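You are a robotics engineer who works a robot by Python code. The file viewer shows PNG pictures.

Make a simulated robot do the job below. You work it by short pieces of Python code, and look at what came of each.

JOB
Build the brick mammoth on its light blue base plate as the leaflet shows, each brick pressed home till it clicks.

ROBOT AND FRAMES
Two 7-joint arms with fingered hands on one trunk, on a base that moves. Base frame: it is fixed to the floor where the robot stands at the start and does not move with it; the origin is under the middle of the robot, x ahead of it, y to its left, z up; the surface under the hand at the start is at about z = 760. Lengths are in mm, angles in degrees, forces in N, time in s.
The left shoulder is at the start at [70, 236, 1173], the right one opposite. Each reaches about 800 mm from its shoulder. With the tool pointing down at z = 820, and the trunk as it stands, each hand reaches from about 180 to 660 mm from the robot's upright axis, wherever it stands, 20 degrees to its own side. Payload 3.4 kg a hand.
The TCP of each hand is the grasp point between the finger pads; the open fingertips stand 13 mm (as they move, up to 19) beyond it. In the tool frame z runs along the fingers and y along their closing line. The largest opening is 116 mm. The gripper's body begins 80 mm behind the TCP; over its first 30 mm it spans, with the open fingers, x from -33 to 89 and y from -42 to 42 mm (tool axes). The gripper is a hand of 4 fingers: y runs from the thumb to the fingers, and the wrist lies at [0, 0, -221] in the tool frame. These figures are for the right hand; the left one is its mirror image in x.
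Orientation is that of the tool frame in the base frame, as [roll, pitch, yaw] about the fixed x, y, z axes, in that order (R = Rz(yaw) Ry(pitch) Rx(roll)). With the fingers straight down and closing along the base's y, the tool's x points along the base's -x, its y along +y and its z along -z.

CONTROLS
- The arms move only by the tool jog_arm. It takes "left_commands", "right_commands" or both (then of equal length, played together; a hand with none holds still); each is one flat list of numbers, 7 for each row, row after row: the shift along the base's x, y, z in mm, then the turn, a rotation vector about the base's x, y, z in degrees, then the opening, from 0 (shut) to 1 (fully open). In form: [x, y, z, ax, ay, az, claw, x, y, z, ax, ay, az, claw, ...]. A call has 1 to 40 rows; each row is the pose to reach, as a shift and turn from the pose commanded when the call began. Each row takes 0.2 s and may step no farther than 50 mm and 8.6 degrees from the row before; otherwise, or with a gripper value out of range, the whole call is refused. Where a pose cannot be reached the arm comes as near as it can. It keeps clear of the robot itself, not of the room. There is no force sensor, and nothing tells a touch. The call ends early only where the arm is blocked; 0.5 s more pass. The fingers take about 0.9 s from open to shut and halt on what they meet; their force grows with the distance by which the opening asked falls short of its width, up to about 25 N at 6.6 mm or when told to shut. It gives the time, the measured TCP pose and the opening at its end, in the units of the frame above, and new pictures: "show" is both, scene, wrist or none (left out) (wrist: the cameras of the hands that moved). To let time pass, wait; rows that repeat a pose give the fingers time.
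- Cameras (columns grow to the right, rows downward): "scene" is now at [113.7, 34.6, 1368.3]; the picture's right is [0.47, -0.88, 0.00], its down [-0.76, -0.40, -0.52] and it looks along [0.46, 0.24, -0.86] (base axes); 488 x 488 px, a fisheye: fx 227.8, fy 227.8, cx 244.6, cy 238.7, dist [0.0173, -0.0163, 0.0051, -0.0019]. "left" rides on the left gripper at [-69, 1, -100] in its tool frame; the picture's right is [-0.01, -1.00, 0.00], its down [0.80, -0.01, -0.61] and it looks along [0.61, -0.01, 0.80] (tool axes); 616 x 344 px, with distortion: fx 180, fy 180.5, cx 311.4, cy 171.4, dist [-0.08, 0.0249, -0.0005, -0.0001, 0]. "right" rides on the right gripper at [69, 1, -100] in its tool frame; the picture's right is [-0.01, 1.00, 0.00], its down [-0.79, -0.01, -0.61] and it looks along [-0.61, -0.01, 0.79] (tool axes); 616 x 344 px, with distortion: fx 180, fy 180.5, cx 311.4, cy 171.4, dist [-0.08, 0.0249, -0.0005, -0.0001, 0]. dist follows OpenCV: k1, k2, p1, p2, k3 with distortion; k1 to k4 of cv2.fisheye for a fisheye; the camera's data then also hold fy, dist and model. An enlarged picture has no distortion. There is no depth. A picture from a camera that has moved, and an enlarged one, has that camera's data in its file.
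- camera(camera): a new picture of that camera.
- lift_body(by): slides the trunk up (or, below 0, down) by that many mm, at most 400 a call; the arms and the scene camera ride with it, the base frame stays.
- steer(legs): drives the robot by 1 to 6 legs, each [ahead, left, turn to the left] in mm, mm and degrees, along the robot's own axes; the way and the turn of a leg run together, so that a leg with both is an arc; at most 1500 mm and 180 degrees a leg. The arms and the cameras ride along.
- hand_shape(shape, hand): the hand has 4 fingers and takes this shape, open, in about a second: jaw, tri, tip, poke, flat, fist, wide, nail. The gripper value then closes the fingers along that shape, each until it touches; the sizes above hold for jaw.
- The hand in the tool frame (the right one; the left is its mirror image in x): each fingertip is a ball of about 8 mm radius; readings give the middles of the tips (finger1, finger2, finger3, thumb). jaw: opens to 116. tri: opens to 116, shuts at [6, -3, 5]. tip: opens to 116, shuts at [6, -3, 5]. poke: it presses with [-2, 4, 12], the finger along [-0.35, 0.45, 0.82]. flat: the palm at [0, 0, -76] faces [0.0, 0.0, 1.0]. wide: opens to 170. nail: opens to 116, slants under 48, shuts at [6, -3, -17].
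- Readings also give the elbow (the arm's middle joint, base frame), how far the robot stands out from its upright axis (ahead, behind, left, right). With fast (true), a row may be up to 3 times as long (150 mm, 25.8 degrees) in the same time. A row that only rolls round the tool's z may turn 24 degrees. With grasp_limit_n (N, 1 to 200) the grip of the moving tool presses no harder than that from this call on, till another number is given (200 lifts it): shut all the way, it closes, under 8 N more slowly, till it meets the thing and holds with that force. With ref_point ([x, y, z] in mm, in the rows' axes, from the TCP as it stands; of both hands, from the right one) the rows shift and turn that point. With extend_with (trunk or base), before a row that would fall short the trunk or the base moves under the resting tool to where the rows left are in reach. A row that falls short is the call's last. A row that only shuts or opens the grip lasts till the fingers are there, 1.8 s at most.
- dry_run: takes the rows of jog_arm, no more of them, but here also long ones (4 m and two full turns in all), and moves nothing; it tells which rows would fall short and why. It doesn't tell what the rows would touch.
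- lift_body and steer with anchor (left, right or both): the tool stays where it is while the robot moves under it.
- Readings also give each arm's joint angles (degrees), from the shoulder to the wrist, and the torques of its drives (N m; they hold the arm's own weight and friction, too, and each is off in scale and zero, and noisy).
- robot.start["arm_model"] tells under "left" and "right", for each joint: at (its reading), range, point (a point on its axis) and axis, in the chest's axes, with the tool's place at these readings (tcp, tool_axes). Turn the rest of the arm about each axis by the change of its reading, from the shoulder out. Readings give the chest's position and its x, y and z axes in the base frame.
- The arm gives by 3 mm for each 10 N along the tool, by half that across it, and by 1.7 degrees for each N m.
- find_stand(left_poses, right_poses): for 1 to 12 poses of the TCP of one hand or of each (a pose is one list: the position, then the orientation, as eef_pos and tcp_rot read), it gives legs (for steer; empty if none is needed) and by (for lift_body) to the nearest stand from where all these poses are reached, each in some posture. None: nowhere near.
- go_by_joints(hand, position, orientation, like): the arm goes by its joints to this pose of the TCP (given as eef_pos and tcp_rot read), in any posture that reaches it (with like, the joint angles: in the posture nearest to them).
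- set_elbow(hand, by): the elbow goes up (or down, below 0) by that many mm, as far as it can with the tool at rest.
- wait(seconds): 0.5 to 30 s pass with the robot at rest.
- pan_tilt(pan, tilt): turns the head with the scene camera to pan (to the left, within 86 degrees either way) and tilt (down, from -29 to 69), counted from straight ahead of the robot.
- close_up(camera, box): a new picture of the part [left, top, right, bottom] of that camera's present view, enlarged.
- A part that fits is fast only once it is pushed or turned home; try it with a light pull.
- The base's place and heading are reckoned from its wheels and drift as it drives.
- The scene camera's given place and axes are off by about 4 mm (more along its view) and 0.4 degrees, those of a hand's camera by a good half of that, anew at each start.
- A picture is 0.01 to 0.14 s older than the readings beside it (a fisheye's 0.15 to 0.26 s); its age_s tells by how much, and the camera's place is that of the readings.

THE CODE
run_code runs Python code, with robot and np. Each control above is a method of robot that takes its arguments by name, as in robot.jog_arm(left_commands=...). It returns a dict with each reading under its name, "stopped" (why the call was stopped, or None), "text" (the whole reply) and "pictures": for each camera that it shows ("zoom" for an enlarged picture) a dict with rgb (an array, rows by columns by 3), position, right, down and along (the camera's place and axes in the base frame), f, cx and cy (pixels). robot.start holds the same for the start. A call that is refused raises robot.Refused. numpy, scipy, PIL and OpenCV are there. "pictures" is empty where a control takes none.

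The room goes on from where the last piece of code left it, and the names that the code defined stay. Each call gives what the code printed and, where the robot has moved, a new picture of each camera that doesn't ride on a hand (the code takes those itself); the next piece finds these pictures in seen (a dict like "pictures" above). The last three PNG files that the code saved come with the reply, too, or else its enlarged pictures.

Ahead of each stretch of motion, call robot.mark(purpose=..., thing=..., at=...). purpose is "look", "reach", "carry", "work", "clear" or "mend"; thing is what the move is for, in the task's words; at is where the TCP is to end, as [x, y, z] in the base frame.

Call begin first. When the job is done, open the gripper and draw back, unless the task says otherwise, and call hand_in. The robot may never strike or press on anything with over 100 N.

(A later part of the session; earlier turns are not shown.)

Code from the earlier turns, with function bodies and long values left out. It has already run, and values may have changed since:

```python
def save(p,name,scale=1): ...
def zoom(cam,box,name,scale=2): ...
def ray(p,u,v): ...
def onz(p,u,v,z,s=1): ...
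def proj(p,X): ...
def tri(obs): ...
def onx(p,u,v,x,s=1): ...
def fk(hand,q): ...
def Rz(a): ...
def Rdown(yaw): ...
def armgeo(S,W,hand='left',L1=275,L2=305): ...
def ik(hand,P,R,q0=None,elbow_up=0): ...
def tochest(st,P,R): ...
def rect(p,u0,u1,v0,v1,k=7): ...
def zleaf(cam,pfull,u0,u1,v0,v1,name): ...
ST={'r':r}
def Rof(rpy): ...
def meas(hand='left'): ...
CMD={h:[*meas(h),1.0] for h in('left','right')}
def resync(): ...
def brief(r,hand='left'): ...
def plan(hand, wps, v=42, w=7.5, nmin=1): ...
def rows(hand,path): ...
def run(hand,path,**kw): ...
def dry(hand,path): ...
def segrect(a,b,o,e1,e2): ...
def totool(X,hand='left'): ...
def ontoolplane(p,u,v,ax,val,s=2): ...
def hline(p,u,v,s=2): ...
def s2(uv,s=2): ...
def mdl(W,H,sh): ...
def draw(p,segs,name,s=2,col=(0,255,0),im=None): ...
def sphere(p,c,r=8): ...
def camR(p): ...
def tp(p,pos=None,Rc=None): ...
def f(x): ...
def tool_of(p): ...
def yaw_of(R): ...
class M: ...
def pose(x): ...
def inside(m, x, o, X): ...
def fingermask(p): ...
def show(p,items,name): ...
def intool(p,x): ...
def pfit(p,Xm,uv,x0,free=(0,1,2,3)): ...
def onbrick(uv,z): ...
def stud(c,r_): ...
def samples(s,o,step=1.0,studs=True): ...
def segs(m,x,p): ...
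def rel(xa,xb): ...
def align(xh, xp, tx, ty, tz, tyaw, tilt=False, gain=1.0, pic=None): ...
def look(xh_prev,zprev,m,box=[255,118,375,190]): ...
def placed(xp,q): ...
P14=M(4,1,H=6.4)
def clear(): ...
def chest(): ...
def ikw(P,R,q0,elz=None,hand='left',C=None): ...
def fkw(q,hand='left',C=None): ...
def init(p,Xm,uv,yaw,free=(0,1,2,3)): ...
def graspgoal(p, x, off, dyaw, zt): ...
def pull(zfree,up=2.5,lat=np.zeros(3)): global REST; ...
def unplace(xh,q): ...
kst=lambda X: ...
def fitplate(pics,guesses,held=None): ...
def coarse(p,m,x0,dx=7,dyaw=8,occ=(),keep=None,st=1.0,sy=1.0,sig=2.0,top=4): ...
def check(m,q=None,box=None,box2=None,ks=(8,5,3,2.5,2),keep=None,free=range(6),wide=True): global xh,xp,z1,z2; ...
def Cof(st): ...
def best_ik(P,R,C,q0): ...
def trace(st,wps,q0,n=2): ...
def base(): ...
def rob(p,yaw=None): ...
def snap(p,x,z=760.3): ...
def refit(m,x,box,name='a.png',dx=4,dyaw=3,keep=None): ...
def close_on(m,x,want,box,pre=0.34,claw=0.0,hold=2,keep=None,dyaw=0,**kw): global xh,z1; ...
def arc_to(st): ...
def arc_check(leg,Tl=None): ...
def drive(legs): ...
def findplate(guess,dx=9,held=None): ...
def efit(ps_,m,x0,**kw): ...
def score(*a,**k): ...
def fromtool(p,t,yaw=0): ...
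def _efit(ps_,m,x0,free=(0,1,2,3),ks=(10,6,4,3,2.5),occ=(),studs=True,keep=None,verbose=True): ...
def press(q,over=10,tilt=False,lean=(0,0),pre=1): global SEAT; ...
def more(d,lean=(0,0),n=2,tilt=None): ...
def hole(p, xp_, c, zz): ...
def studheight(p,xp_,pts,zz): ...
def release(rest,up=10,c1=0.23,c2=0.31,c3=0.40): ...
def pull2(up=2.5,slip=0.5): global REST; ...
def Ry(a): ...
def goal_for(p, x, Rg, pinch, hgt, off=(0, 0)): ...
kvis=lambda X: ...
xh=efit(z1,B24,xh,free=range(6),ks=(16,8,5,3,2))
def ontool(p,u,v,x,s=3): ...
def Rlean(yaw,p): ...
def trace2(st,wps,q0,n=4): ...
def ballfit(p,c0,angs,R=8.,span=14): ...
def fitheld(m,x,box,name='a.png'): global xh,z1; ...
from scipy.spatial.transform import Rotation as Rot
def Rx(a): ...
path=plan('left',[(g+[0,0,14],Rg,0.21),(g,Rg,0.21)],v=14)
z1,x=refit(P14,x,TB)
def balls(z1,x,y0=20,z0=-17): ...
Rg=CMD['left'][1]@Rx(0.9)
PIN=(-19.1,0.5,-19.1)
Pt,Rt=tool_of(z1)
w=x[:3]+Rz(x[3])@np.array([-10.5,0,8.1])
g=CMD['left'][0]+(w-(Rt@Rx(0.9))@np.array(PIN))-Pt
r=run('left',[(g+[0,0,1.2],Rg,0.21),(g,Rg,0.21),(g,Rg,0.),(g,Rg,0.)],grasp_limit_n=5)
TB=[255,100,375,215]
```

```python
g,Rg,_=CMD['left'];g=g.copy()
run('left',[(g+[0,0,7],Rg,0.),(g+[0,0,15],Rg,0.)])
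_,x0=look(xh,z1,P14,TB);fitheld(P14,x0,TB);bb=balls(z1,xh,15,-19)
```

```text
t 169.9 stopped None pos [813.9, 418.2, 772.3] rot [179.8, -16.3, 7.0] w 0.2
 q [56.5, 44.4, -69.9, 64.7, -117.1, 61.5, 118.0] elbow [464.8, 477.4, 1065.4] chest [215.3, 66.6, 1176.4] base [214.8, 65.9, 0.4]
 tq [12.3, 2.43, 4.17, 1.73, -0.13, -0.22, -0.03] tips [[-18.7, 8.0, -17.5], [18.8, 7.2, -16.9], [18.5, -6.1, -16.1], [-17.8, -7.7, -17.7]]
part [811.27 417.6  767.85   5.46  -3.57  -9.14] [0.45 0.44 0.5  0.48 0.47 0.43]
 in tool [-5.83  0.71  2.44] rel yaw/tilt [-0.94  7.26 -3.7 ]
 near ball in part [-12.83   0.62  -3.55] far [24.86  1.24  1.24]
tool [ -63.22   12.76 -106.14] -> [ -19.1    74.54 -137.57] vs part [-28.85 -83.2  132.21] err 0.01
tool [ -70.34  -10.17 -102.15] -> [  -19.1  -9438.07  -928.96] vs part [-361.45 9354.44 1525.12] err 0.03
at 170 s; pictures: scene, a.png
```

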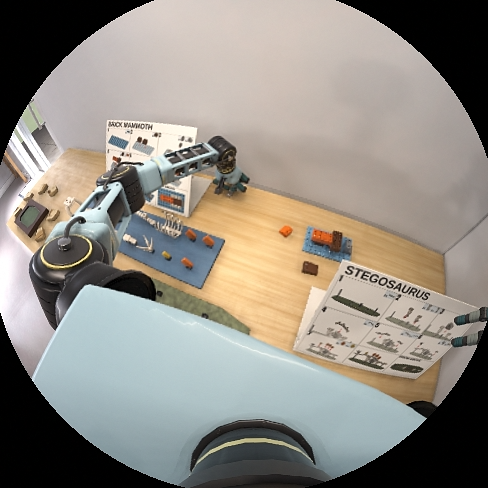

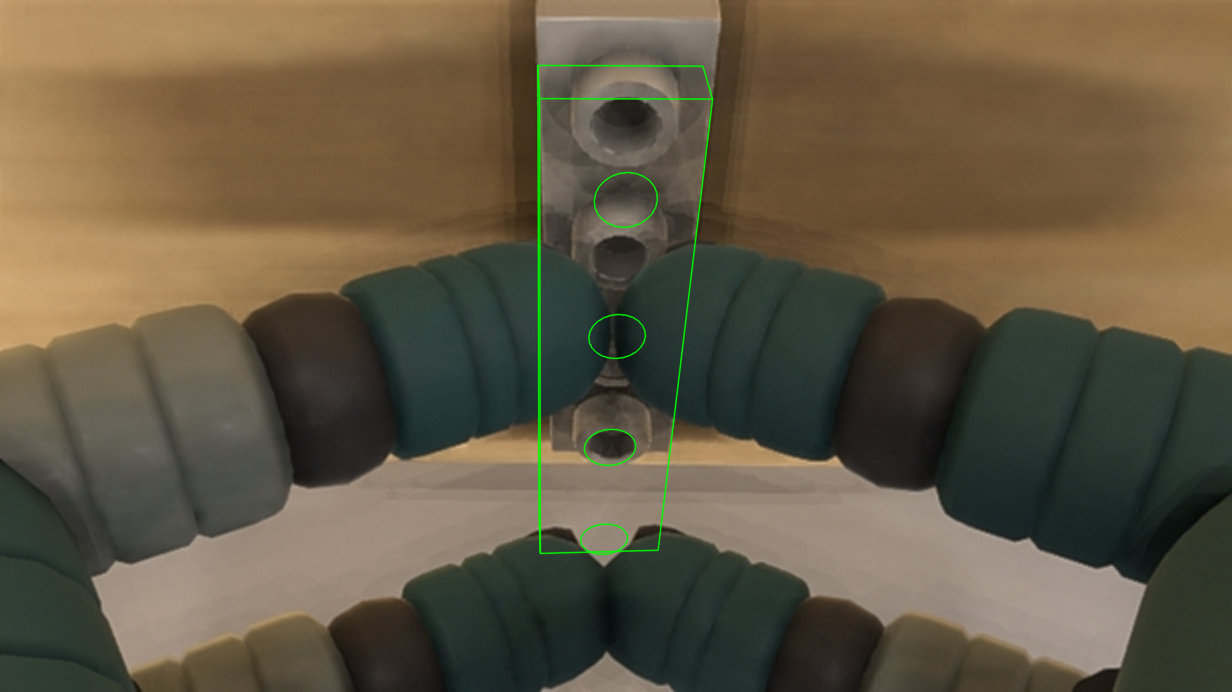

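```python
x=np.array([803.5,417.3,760.6,7.2,0,0.]);z1,x=refit(P14,x,[255,85,375,200])
Pt,Rt=tool_of(z1);w=x[:3]+Rz(x[3])@np.array([-10.5,0,8.0]);Rg=CMD['left'][1]
g=CMD['left'][0]+(w-Rt@np.array(PIN))-Pt;print(g,g-CMD['left'][0])
```

```text
part [802.95 417.62 761.97   6.74   0.     0.  ] [0.9 0.9 0.9]
 in tool [-15.41  -0.33   5.77] rel yaw/tilt [-0.16 16.32  0.12]
[814.82 418.96 757.13] [ -0.06   0.8  -14.84]
at 170 s; pictures: a.png
```

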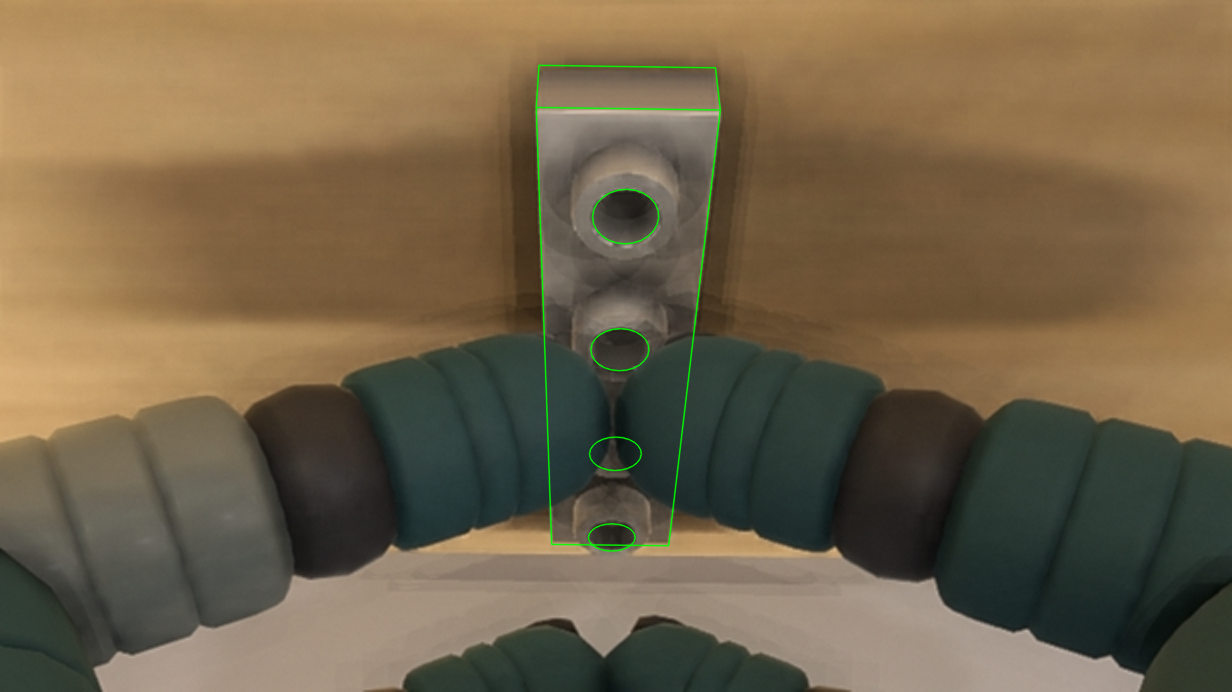

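```python
g=g+[0,0,-0.9]
dv=np.array([-48,-25,0.])
robot.mark(purpose='mend',thing='first white 1x4 plate (tusk): slide it clear of the wall',at=[float(v) for v in g+dv])
c0=CMD['left'][0].copy()
run('left',[(c0,Rg,0.23),(g+[0,0,7],Rg,0.23),(g+[0,0,1],Rg,0.23),(g,Rg,0.23),(g,Rg,0.),(g,Rg,0.)],grasp_limit_n=4)
path=plan('left',[(g+dv,Rg,0.)],v=12)
run('left',path)
x[:3]+=dv
fitheld(P14,x,TB);bb=balls(z1,xh,15,-19)
```

```text
t 172.7 stopped None pos [813.7, 418.5, 758.3] rot [179.8, -16.0, 7.1] w 7.9
 q [55.7, 42.9, -70.1, 61.9, -117.1, 59.9, 116.9] elbow [466.9, 471.5, 1059.6] chest [214.4, 66.3, 1176.6] base [214.8, 65.9, 0.4]
 tq [10.75, 2.06, 3.23, 1.72, -0.16, -0.3, -0.01] tips [[-19.4, 13.8, -18.1], [19.0, 9.2, -16.6], [19.7, -8.8, -17.5], [-18.1, -12.7, -16.5]]
t 174.4 stopped None pos [768.0, 393.2, 758.3] rot [179.8, -16.2, 7.0] w 6.2
 q [53.0, 51.4, -73.6, 80.5, -120.9, 60.4, 129.7] elbow [437.7, 501.1, 1065.7] chest [214.7, 66.3, 1177.0] base [214.9, 65.9, 0.4]
 tq [8.08, 2.8, 3.05, 1.79, 0.23, 0.11, 0.05] tips [[-19.0, 12.2, -18.7], [18.9, 7.1, -18.8], [18.6, -6.1, -17.5], [-17.9, -12.3, -19.4]]
part [760.6  393.12 761.15   6.41   0.04  -1.4 ] [0.65 0.65 0.89 0.88 0.89 0.88]
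 in tool [-8.85  0.59 -6.38] rel yaw/tilt [-0.51 14.75  0.13]
 near ball in part [ -7.08   0.5  -13.02] far [29.67  0.83 -3.34]
tool [-21.19  12.28 -23.18] -> [-19.1   12.69 -19.87] vs part [-13.25 -12.19  10.46] err 0.06
tool [-20.57 -11.21 -22.59] -> [-19.1  -11.62 -20.27] vs part [-13.55  12.12  10.79] err 0.08
at 174 s; pictures: scene, a.png
```

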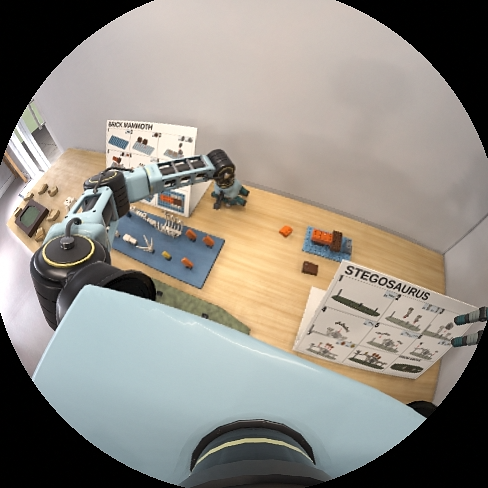

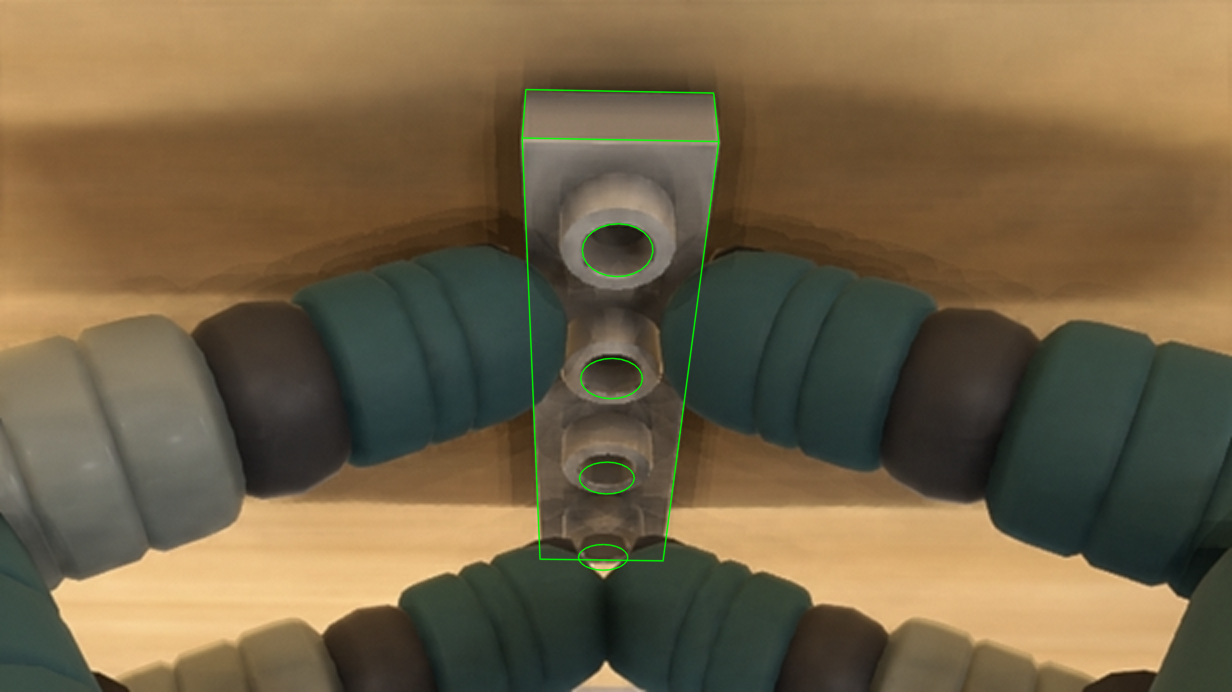

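```python
x=xh.copy();x[2]=760.6;x[4:]=0
g,Rg,_=CMD['left'];g=g.copy()
robot.mark(purpose='mend',thing='first white 1x4 plate (tusk): grip it end to end',at=[760,374,774])
run('left',[(g+[0,0,1],Rg,0.25),(g+[-1,-1,14],Rg@Ry(-2),0.3),(g+[-3,-3,36],Rz(-6)@Rg@Ry(-5),0.3)],grasp_limit_n=200)
r=robot.hand_shape(shape='jaw',hand='left');ST['r']=r;CMD['left'][2]=1.
z1=zoom('left',[240,70,390,190],'a.png')
c=[efit(z1,P14,g_,ks=(10,6,4,3,2),verbose=False) for g_ in coarse(z1,P14,x,dx=6,dyaw=6,top=3)]
sc=[score(z1,P14,a) for a in c];x=c[int(np.argmax(sc))];print(x,sc);show(z1,[(P14,x)],'a.png')
Pt,Rt=tool_of(z1)
Rg=Rlean(x[3]-90,5);PINJ=(-19.1,0.6,4.3)
g=goal_for(z1,x,Rg,PINJ,7.65+4.5);print(g)
path=plan('left',[(g+[0,0,17],Rg,0.68),(g,Rg,0.66)],v=10);dry('left',path)
```

```text
t 175.6 stopped None pos [762.5, 390.8, 792.7] rot [179.8, -11.2, 1.0] w 32.9
 q [56.9, 52.2, -72.1, 81.6, -114.0, 68.4, 120.4] elbow [444.5, 501.9, 1082.1] chest [214.8, 67.0, 1177.4] base [214.8, 65.9, 0.4]
 tq [11.55, 2.28, 5.12, 1.72, -0.07, -0.09, -0.01] tips [[-18.9, 23.6, -16.9], [18.9, 24.1, -16.3], [19.1, -25.0, -17.2], [-17.9, -24.6, -17.1]]
[757.54 392.59 761.03   6.53   0.     0.  ] [np.float64(0.9130550313839463), np.float64(0.9131820662410516), np.float64(0.9130051834771828)]
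[760.1  373.78 778.81]
13 rows: every row is in reach
left fingertips at the last pose, as now bent (base frame): [[693.0, 384.0, 772.0], [698.0, 346.0, 776.0], [827.0, 361.0, 776.0], [821.0, 399.0, 773.0]]
at 176 s; pictures: scene, a.png
```

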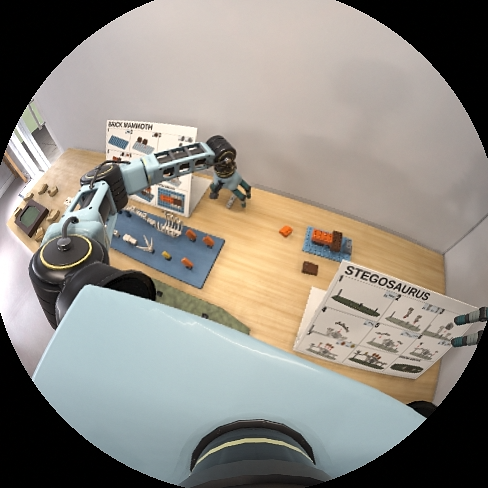

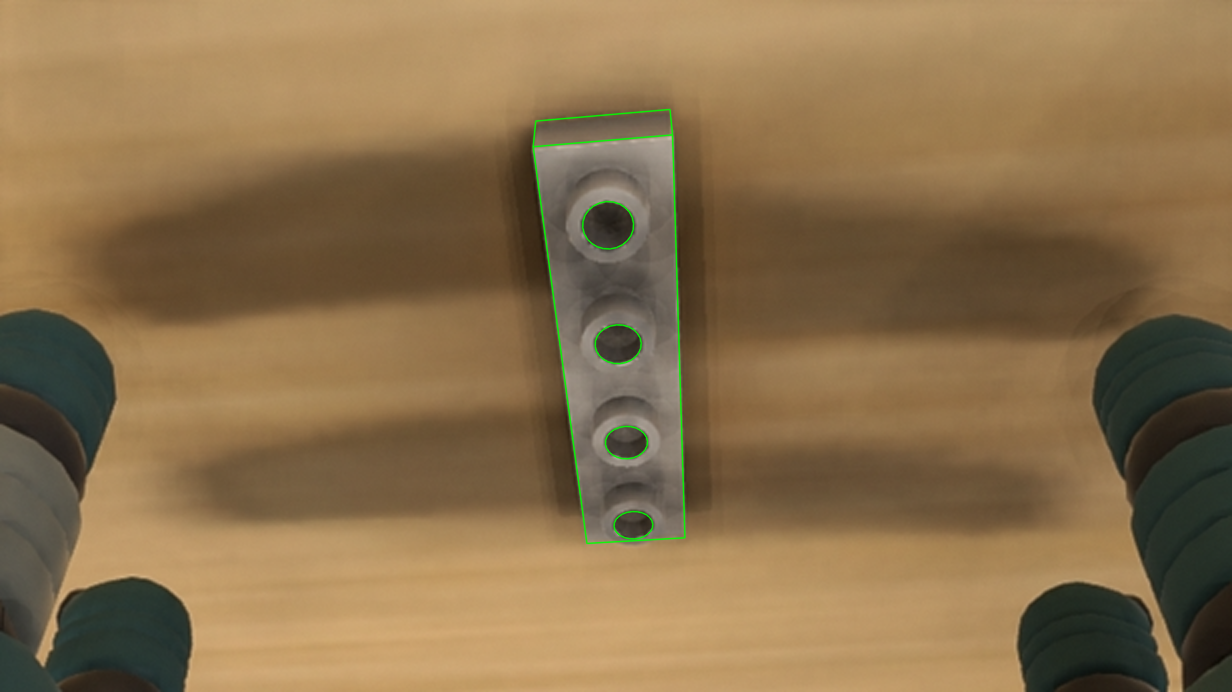

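```python
run('left',path);clear()
EB=[235,105,395,185]
z1,x=refit(P14,x,EB)
def balls2(z1,x,y0,z0=4.4):
    Pt,Rt=tool_of(z1);o=np.array(z1['position']);out=[]
    for sgn,angs in((1,np.arange(-130,-10,6)),(-1,np.arange(-170,-50,6))):
        c,e=ballfit(z1,Pt+Rt@np.array([-19,sgn*y0+.6,z0]),angs,7.66,span=10)
        ct=(c-Pt)@Rt;ot=(o-Pt)@Rt;ct2=ot+(ct-ot)*(-19.1-ot[0])/(ct[0]-ot[0]);t,R=pose(x)
        print('tool',ct,'->',ct2,'vs part',(Pt+Rt@ct2-t)@R,'err %.2f'%e);out.append((Pt+Rt@ct2-t)@R)
    return np.array(out)
z2=zoom('left',[215,105,410,215],'b.png');bb=balls2(z2,x,46)
```

```text
t 179.6 stopped None pos [759.5, 373.6, 778.8] rot [-179.8, -5.2, -83.6] w 76.6
 q [61.1, 44.4, -75.6, 67.0, -101.8, 73.8, 26.9] elbow [474.5, 477.2, 1075.6] chest [215.1, 66.9, 1177.4] base [214.8, 65.9, 0.4]
 tq [11.87, 2.1, 3.98, 1.69, -0.06, -0.22, 0.0] tips [[-19.6, 46.4, 5.1], [18.7, 44.9, 4.2], [19.9, -47.0, 5.2], [-19.9, -46.3, 4.9]]
 clearance (axis) steg fore 412 upper 410 hand 423 | mam fore 96 upper 266 hand 111
part [759.43 392.18 760.26   6.58   0.     0.  ] [0.89 0.89 0.89]
 in tool [-21.4   -0.48  14.69] rel yaw/tilt [90.27  5.13 -0.08]
tool [-22.37  43.7   -4.06] -> [-19.1   46.49   2.55] vs part [-46.99  -0.99  12.22] err 0.09
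tool [-19.85 -45.55   2.93] -> [-19.1  -46.27   4.47] vs part [45.76 -1.58 10.45] err 0.05
at 180 s; pictures: scene, a.png, b.png
```

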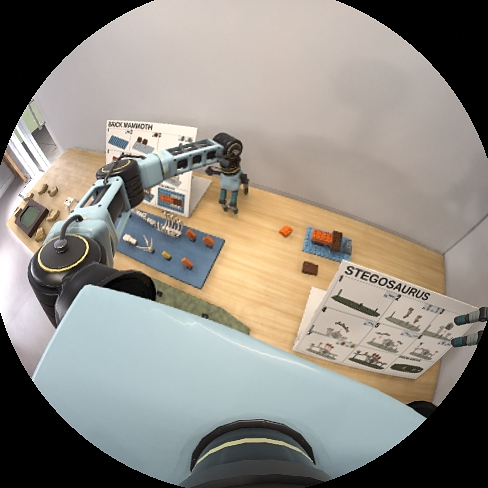

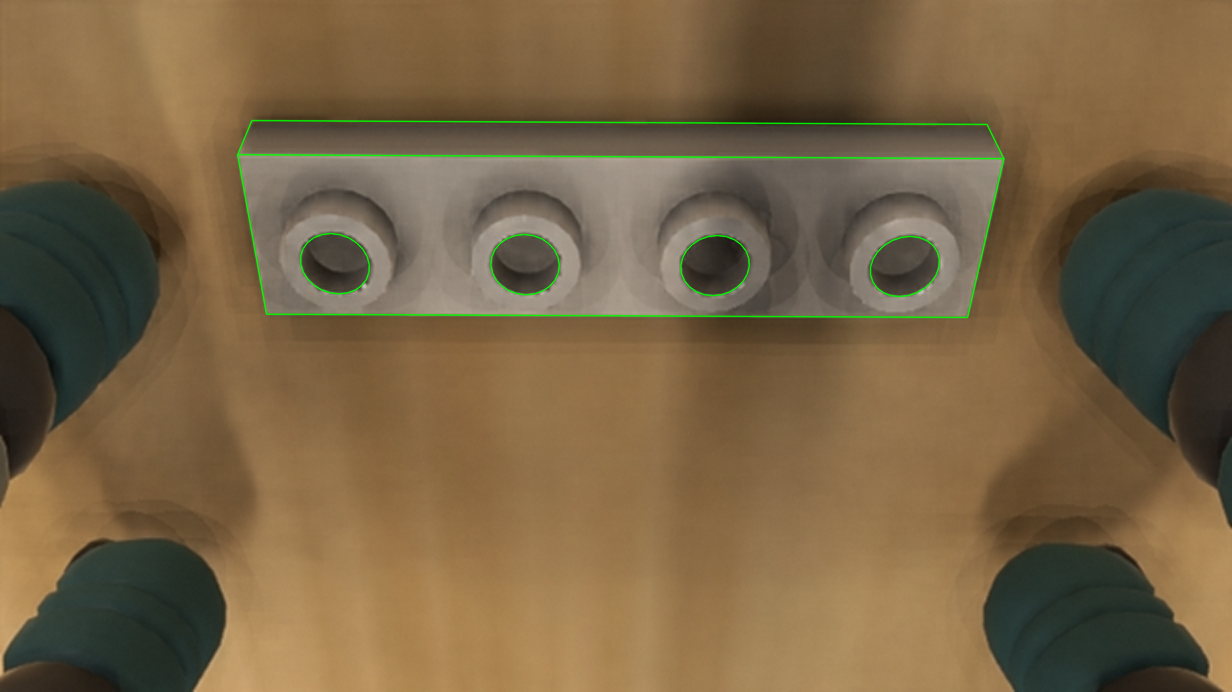

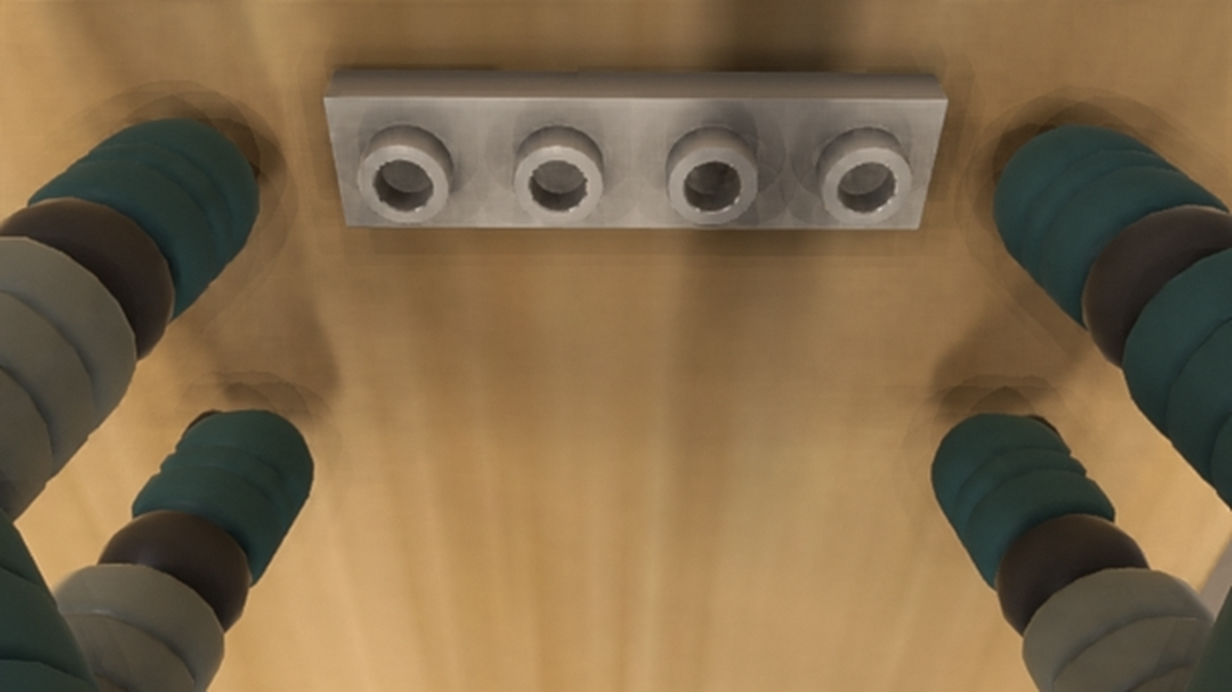

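```python
g=CMD['left'][0]+Rz(x[3])@np.array([0.5,1.4,-2.6]);Rg=CMD['left'][1]
run('left',[(g,Rg,0.58),(g,Rg,0.),(g,Rg,0.),(g,Rg,0.)],grasp_limit_n=4)
def held(x,box=None,name='a.png'):
    global z1,xh
    z=zoom('left',box or EB,name)
    c=[efit(z,P14,a,free=range(6),ks=k,verbose=False) for a in [x]+coarse(z,P14,x,dx=3,dyaw=3,st=.7,sig=3,top=2) for k in((24,14,8,4,3,2),(10,6,4,3,2))]
    sc=[score(z,P14,a) for a in c];xh=c[int(np.argmax(sc))];z1=z
    print('part',xh,np.array(sc));intool(z,xh);show(z,[(P14,xh)],name)
    Pt,Rt=tool_of(z);t,R=pose(xh);print(' balls in part',(Pt+Rt@np.array([-19.1,38.5,4.4])-t)@R,(Pt+Rt@np.array([-19.1,-38.5,4.4])-t)@R)
held(x)
```

```text
t 181.6 stopped None pos [759.5, 374.4, 775.5] rot [-179.8, -5.2, -83.5] w 50.0
 q [60.9, 44.1, -75.6, 66.3, -101.8, 73.5, 26.6] elbow [473.4, 474.9, 1077.7] chest [215.0, 66.9, 1177.4] base [214.8, 65.9, 0.4]
 tq [12.15, 2.3, 4.0, 1.47, -0.03, -0.12, 0.01] tips [[-19.4, 39.1, 4.9], [19.1, 22.8, 4.7], [19.5, -23.5, 4.4], [-19.4, -37.8, 5.2]]
part [759.87 391.75 761.65   6.7   -0.95   0.06] [0.9 0.9 0.9 0.9 0.9 0.9]
 in tool [-19.84   0.62  12.73] rel yaw/tilt [90.25  4.27 -0.2 ]
 balls in part [-37.91   0.05   8.23] [39.09 -0.27  8.5 ]
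at 182 s; pictures: scene, a.png
```

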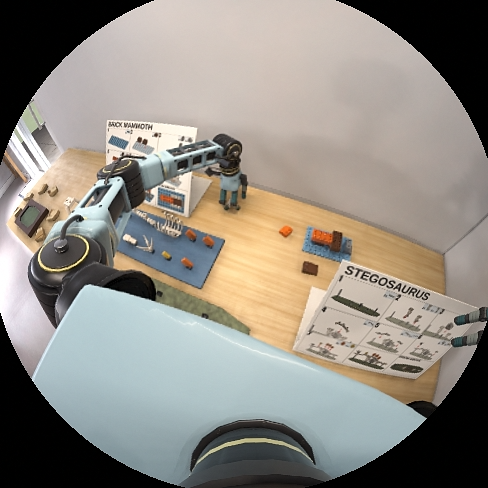

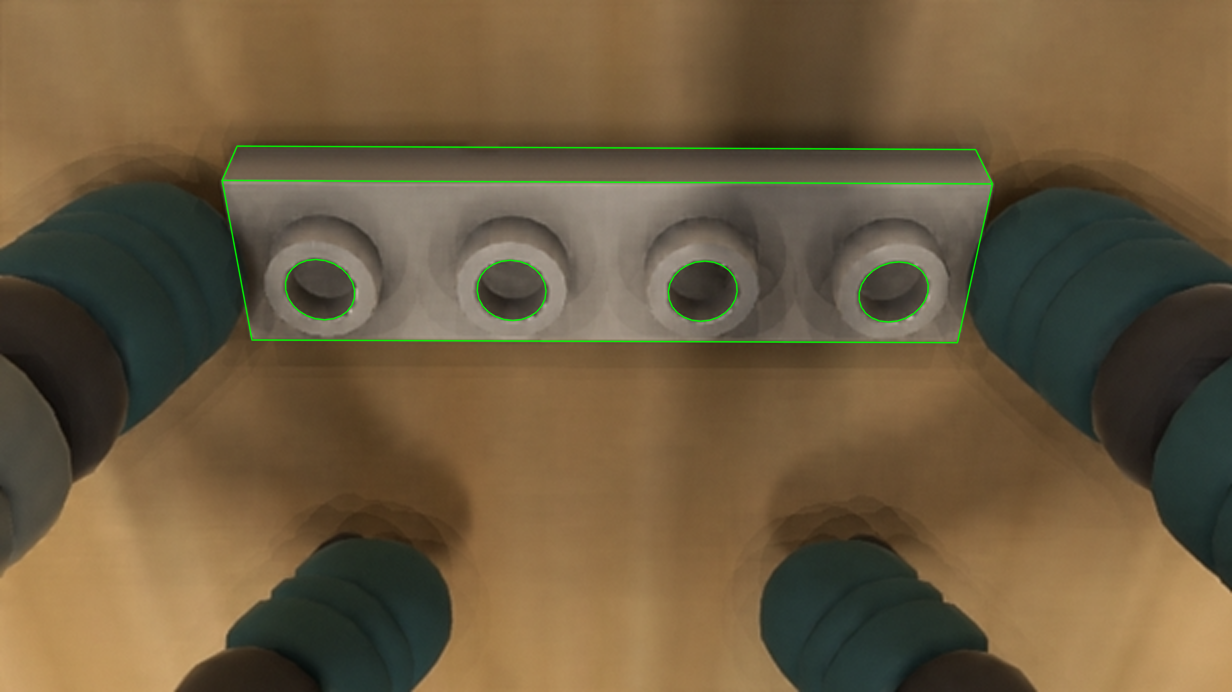

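```python
G0=CMD['left'][0].copy()
run('left',[(G0-[0,0,2],Rg,0.),(G0-[0,0,4.2],Rg,0.)])
held(xh)
```

```text
t 182.7 stopped None pos [761.1, 373.8, 774.7] rot [-179.8, -5.0, -83.4] w 39.2
 q [60.9, 43.9, -75.7, 66.0, -102.0, 73.4, 26.5] elbow [473.7, 474.5, 1077.9] chest [214.9, 66.6, 1177.5] base [214.8, 65.9, 0.4]
 tq [9.62, 1.78, 2.3, 1.11, -0.12, -0.08, 0.01] tips [[-18.7, 39.0, 4.0], [18.4, 8.8, 5.3], [19.5, -5.7, 5.3], [-19.4, -37.8, 5.2]]
part [759.27 391.61 760.04   6.71  -0.79  -0.14] [0.9 0.9 0.9 0.9 0.9 0.9]
 in tool [-19.69   0.36  11.92] rel yaw/tilt [90.31  4.12 -0.08]
 balls in part [-38.15   0.15   7.49] [38.85 -0.25  7.6 ]
at 183 s; pictures: scene, a.png
```

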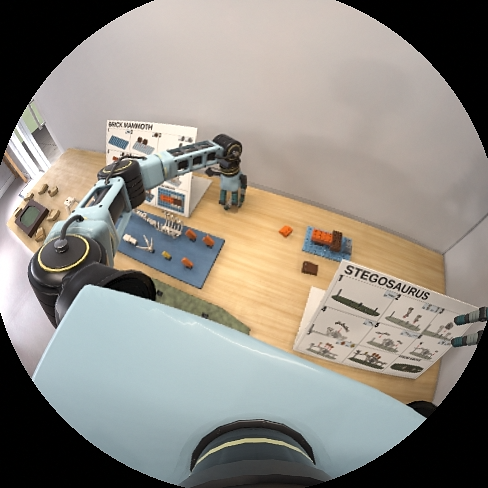

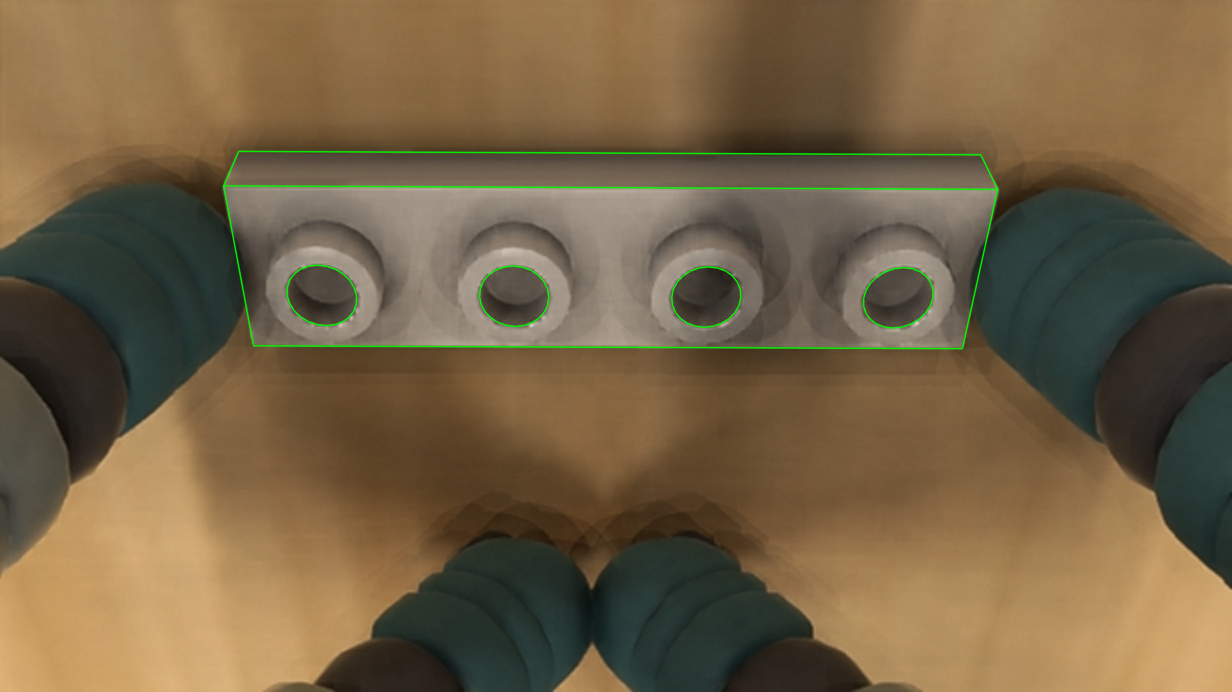

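```python
robot.mark(purpose='carry',thing='first white 1x4 plate (tusk)',at=[float(v) for v in G0+[0,0,5]])
run('left',[(G0+[0,0,0],Rg,0.),(G0+[0,0,5],Rg,0.)])
_,x0=look(xh,z1,P14,EB);held(x0)
```

```text
t 183.7 stopped None pos [761.6, 375.6, 782.9] rot [-179.9, -5.1, -83.4] w 31.0
 q [61.5, 44.5, -75.4, 67.0, -101.7, 74.3, 26.9] elbow [474.0, 478.5, 1081.8] chest [215.5, 68.0, 1176.5] base [214.8, 65.9, 0.4]
 tq [12.19, 1.98, 3.94, 1.37, 0.01, -0.02, -0.07] tips [[-18.8, 31.3, 3.6], [18.4, 8.0, 4.4], [19.1, -3.7, 4.9], [-18.8, -32.0, 3.8]]
part [760.57 391.   760.71   6.66  -0.81   0.23] [0.65 0.51 0.76 0.45 0.75 0.87]
 in tool [-20.43  -0.27  19.18] rel yaw/tilt [90.24  4.35 -0.43]
 balls in part [-38.88  -0.06  14.55] [38.12 -0.34 15.13]
at 184 s; pictures: scene, a.png
```

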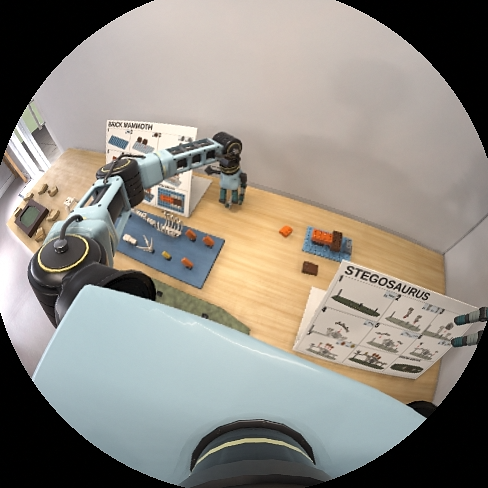

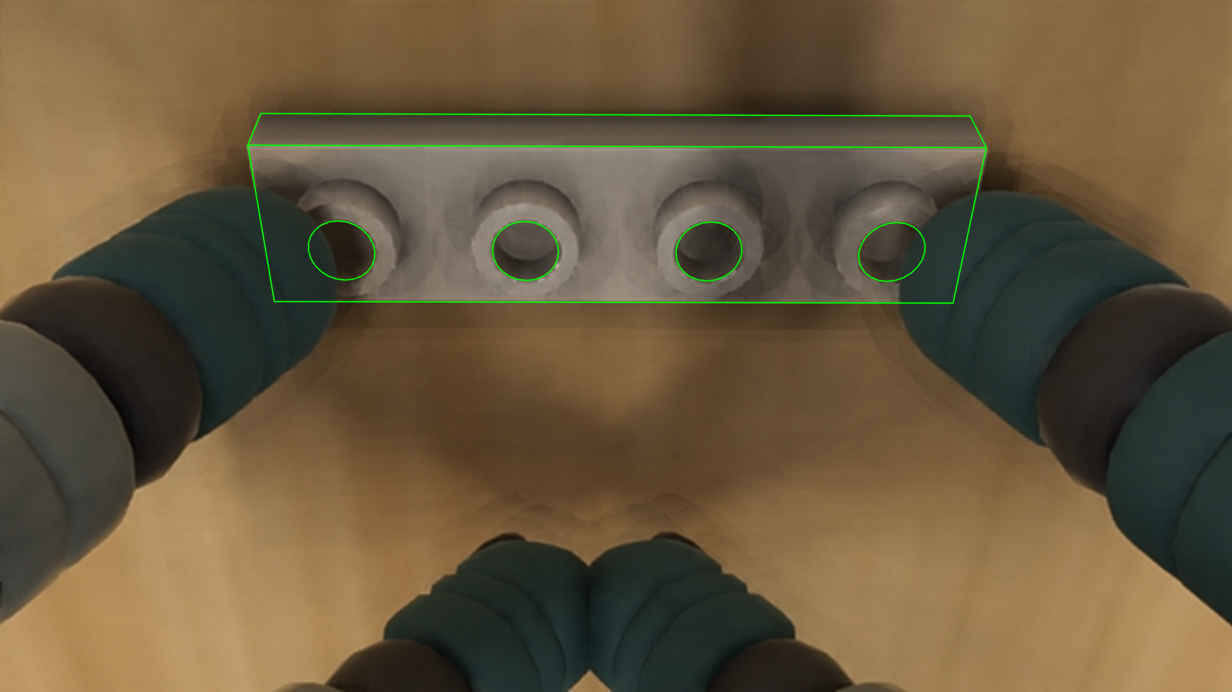

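```python
held(xh)
z2=zoom('left',[225,105,400,205],'b.png');bb=balls2(z2,xh,31)
zs=zoom('scene',[210,180,255,225],'c.png')
```

```text
part [760.57 390.99 760.71   6.67  -0.8    0.21] [0.88 0.87 0.88 0.88 0.88 0.87]
 in tool [-20.43  -0.27  19.18] rel yaw/tilt [90.25  4.35 -0.41]
 balls in part [-38.88  -0.05  14.56] [38.12 -0.35 15.12]
tool [-23.08  29.01  -6.31] -> [-19.1   31.23   1.66] vs part [-31.62   0.13  17.34] err 0.06
tool [-22.03 -30.25  -2.94] -> [-19.1  -32.24   2.99] vs part [31.85 -0.22 16.48] err 0.05
at 184 s; pictures: a.png, b.png, c.png
```

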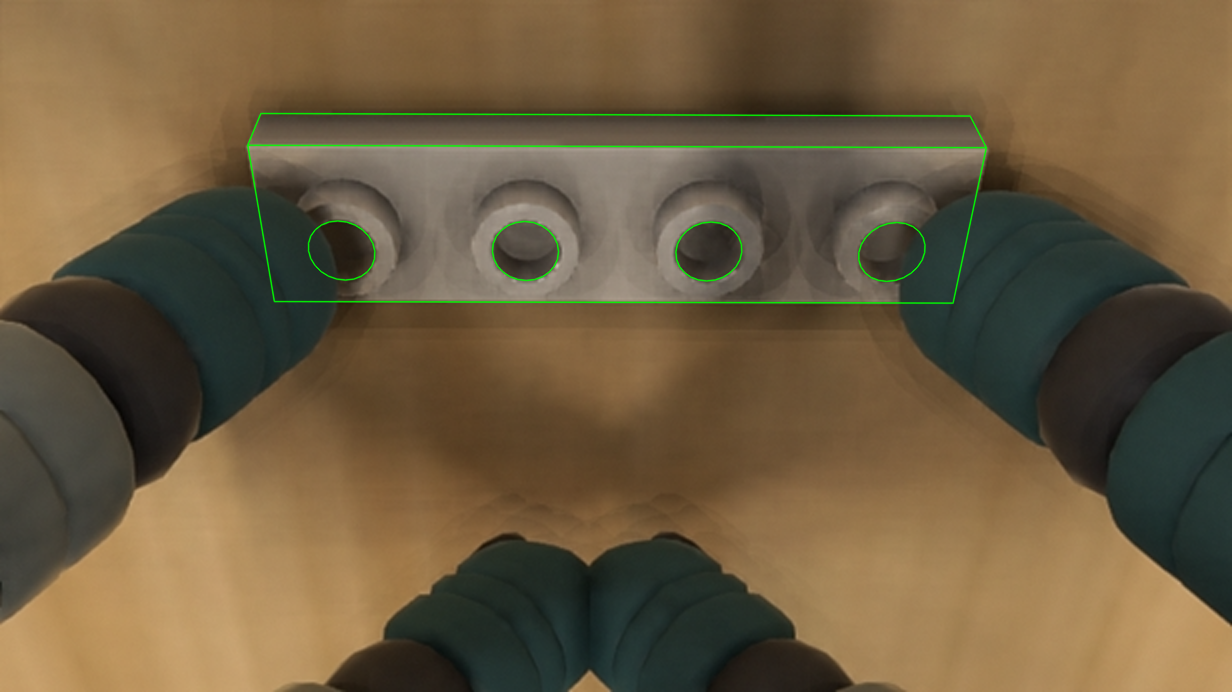

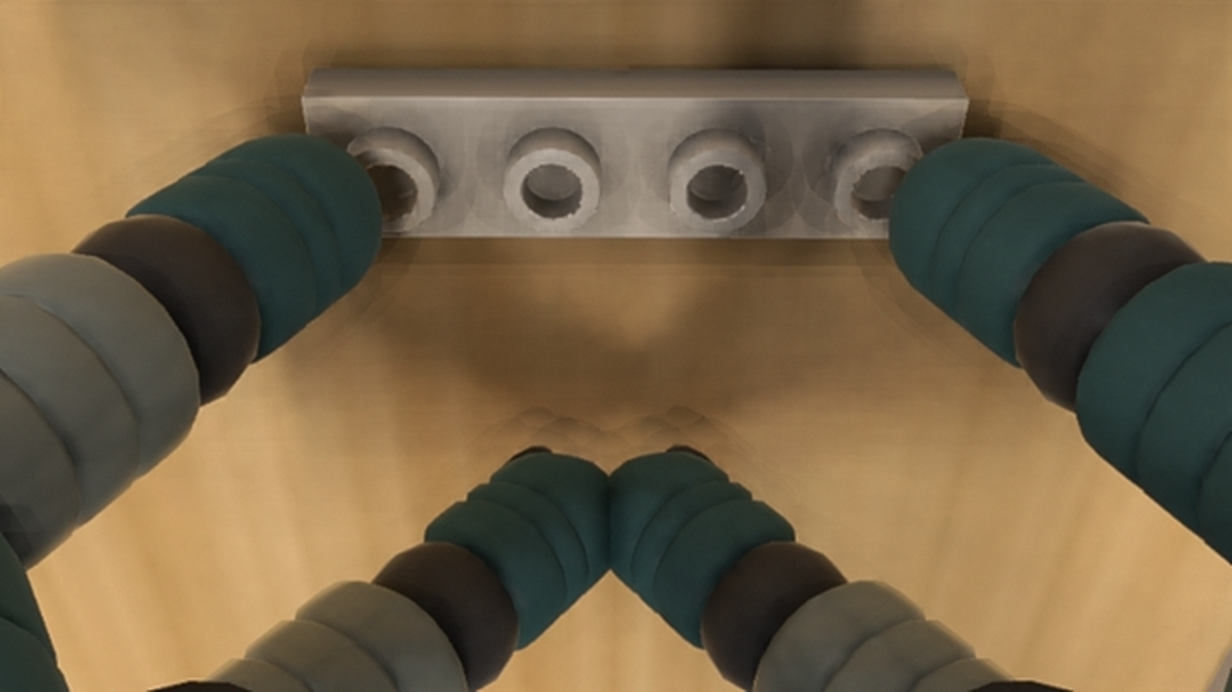

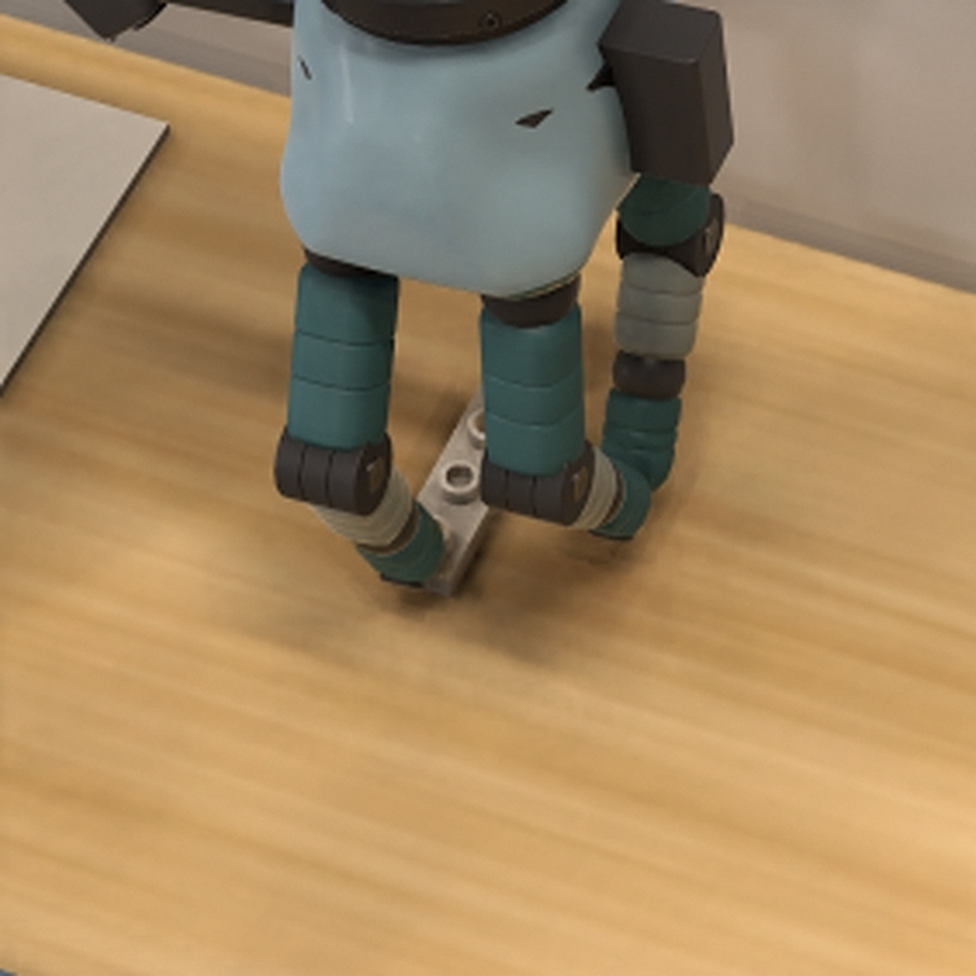

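```python
robot.mark(purpose='mend',thing='first white 1x4 plate (tusk): grip it end to end, firmly',at=[float(v) for v in G0-[0,0,1]])
c0=CMD['left'][0].copy()
run('left',[(c0,Rg,0.61),(G0+[0,0,1],Rg,0.61),(G0-[0,0,2],Rg,0.61),(G0-[0,0,4.2],Rg,0.61)],grasp_limit_n=200)
x=xh.copy();held(x)
zfree=zoom('left',[215,105,410,215],'b.png')
```

```text
t 185.6 stopped None pos [759.7, 374.1, 775.9] rot [-179.8, -5.0, -83.4] w 71.6
 q [60.8, 43.8, -75.6, 65.9, -102.0, 73.4, 26.5] elbow [474.7, 475.8, 1078.4] chest [214.7, 66.1, 1176.8] base [214.8, 65.9, 0.4]
 tq [10.34, 1.63, 2.45, 1.35, -0.15, -0.07, 0.04] tips [[-19.4, 44.3, 4.4], [18.4, 44.0, 5.2], [19.6, -42.5, 5.1], [-18.5, -44.3, 4.9]]
part [761.35 391.59 760.76   6.72  -0.64   0.24] [0.93 0.93 0.93 0.93 0.93 0.93]
 in tool [-20.41  -0.78  11.54] rel yaw/tilt [90.32  4.36 -0.45]
 balls in part [-39.34  -0.57   6.9 ] [37.66 -0.95  7.51]
at 186 s; pictures: scene, a.png, b.png
```

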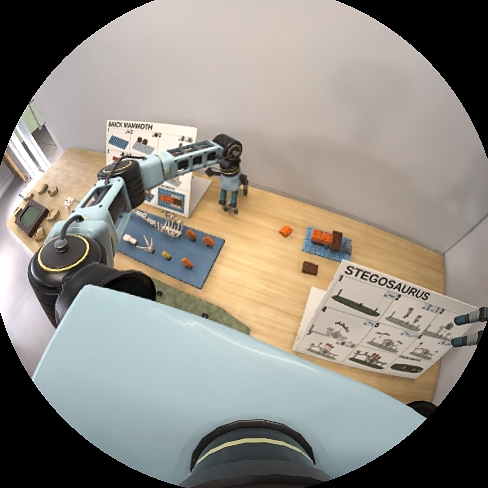

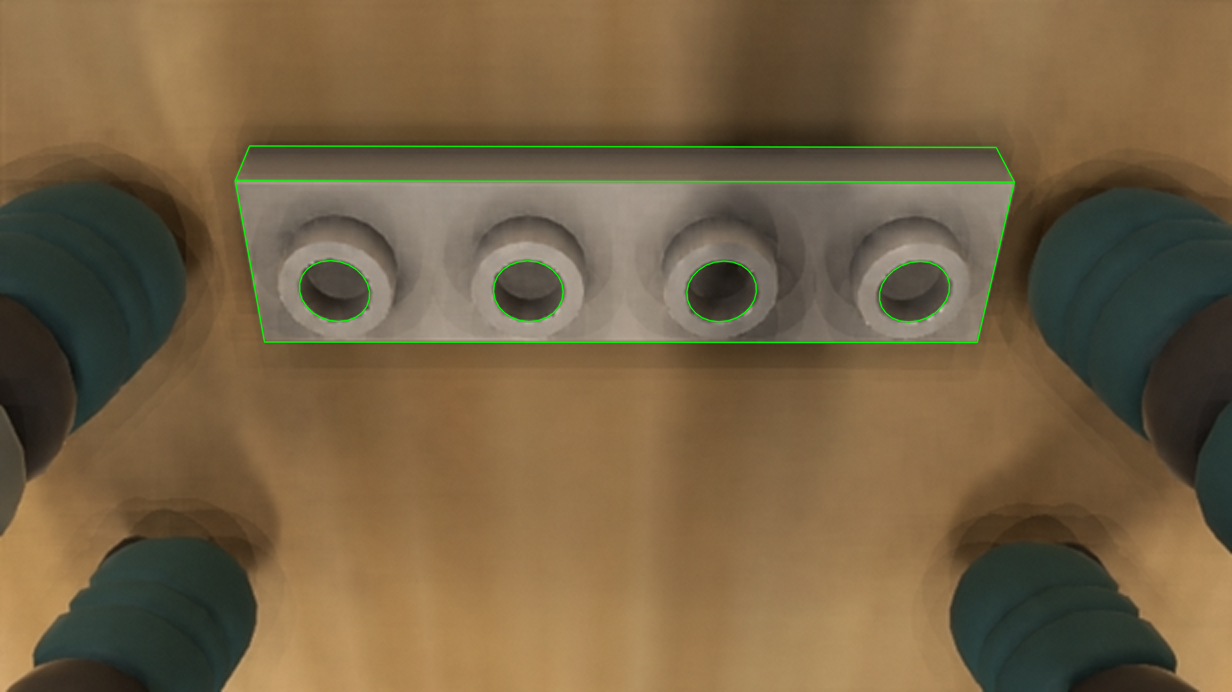

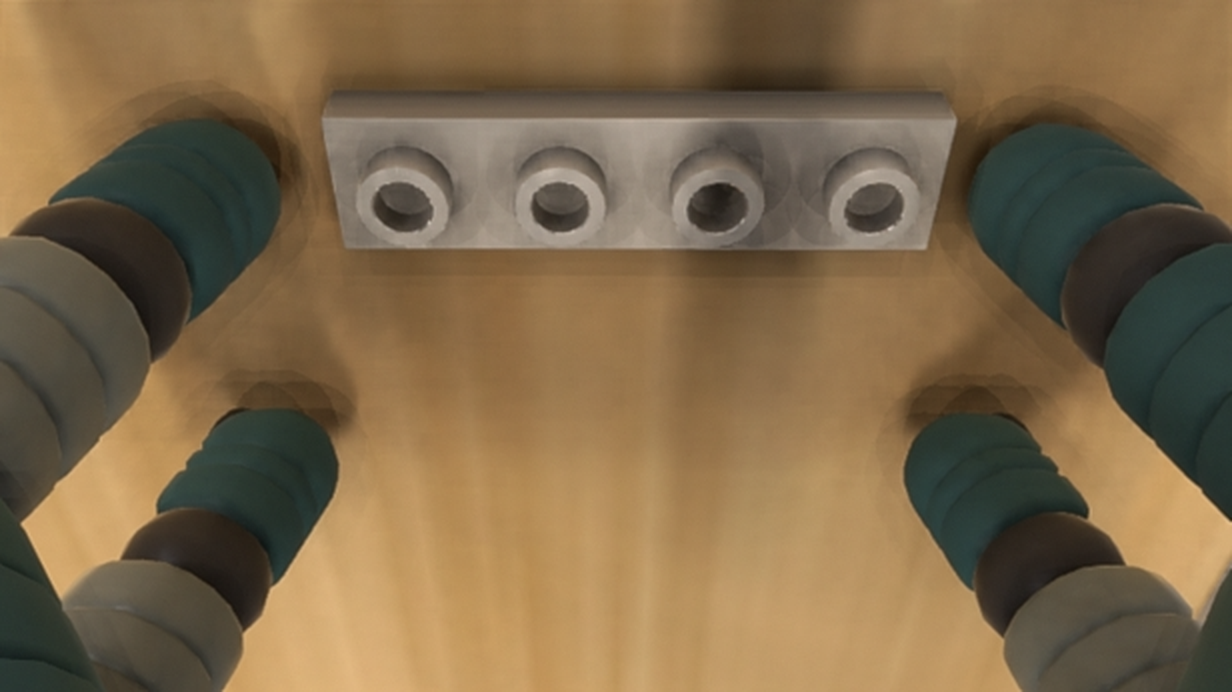

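```python
Pt,Rt=tool_of(zfree);o=np.array(zfree['position']);ot=(o-Pt)@Rt
D=[]
for xx,yy,angs in((-19,44,np.arange(-85,25,5)),(-19,-44,np.arange(-205,-95,5)),(19,44,np.arange(-75,35,5)),(19,-44,np.arange(-215,-105,5))):
    c,e=ballfit(zfree,Pt+Rt@np.array([xx,yy+.3,4.4]),angs,7.7,span=8);ct=(c-Pt)@Rt;d=ct-ot
    print(ct,e,'at nominal x:',ot+d*(np.sign(xx)*19-ot[0])/d[0]);D.append(d/np.linalg.norm(d))
for a,b in((0,2),(1,3)):
    A=np.c_[D[a],-D[b]];t=np.linalg.lstsq(A,-np.array([38,0,0.]),rcond=None)[0];c=ot+t[0]*D[a];tt,R=pose(xh);print('tri',c,'in part',(Pt+Rt@c-tt)@R)
```

```text
[-18.11  45.04   6.13] 0.047008930623025205 at nominal x: [-19.    44.32   4.3 ]
[-19.43 -43.28   4.11] 0.055325839519815005 at nominal x: [-19.   -43.66   4.99]
[16.36 43.03  1.98] 0.06517869347976415 at nominal x: [19.   44.26  5.11]
[ 13.22 -41.17  -1.66] 0.04287180065378263 at nominal x: [ 19.   -44.21   5.21]
tri [-18.22  44.95   5.9 ] in part [-45.78  -1.53   5.43]
tri [-18.56 -44.06   5.89] in part [43.23 -1.63  6.11]
at 186 s; pictures: none, as the robot has not moved
```

```python
g=CMD['left'][0].copy()
run('left',[(g,Rg,0.),(g,Rg,0.),(g,Rg,0.)])
held(xh)
z2=zoom('left',[215,105,410,215],'b.png')
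```

```text
t 186.9 stopped None pos [759.8, 374.1, 776.2] rot [-179.9, -4.9, -83.4] w 53.8
 q [60.9, 43.7, -75.6, 65.8, -102.0, 73.5, 26.5] elbow [474.7, 475.8, 1078.4] chest [214.6, 66.1, 1176.7] base [214.8, 65.9, 0.4]
 tq [9.41, 2.27, 2.68, 1.41, -0.18, -0.37, 0.02] tips [[-18.6, 38.6, 5.0], [18.9, 29.3, 4.9], [19.4, -31.7, 4.9], [-19.1, -36.3, 5.2]]
part [758.9  391.26 760.47   6.82  -0.89  -0.06] [0.9  0.72 0.9  0.9  0.9  0.9 ]
 in tool [-20.36   1.69  12.04] rel yaw/tilt [90.38  4.04 -0.1 ]
 balls in part [-36.83  -0.48   7.65] [40.17 -0.98  7.79]
at 187 s; pictures: scene, a.png, b.png
```

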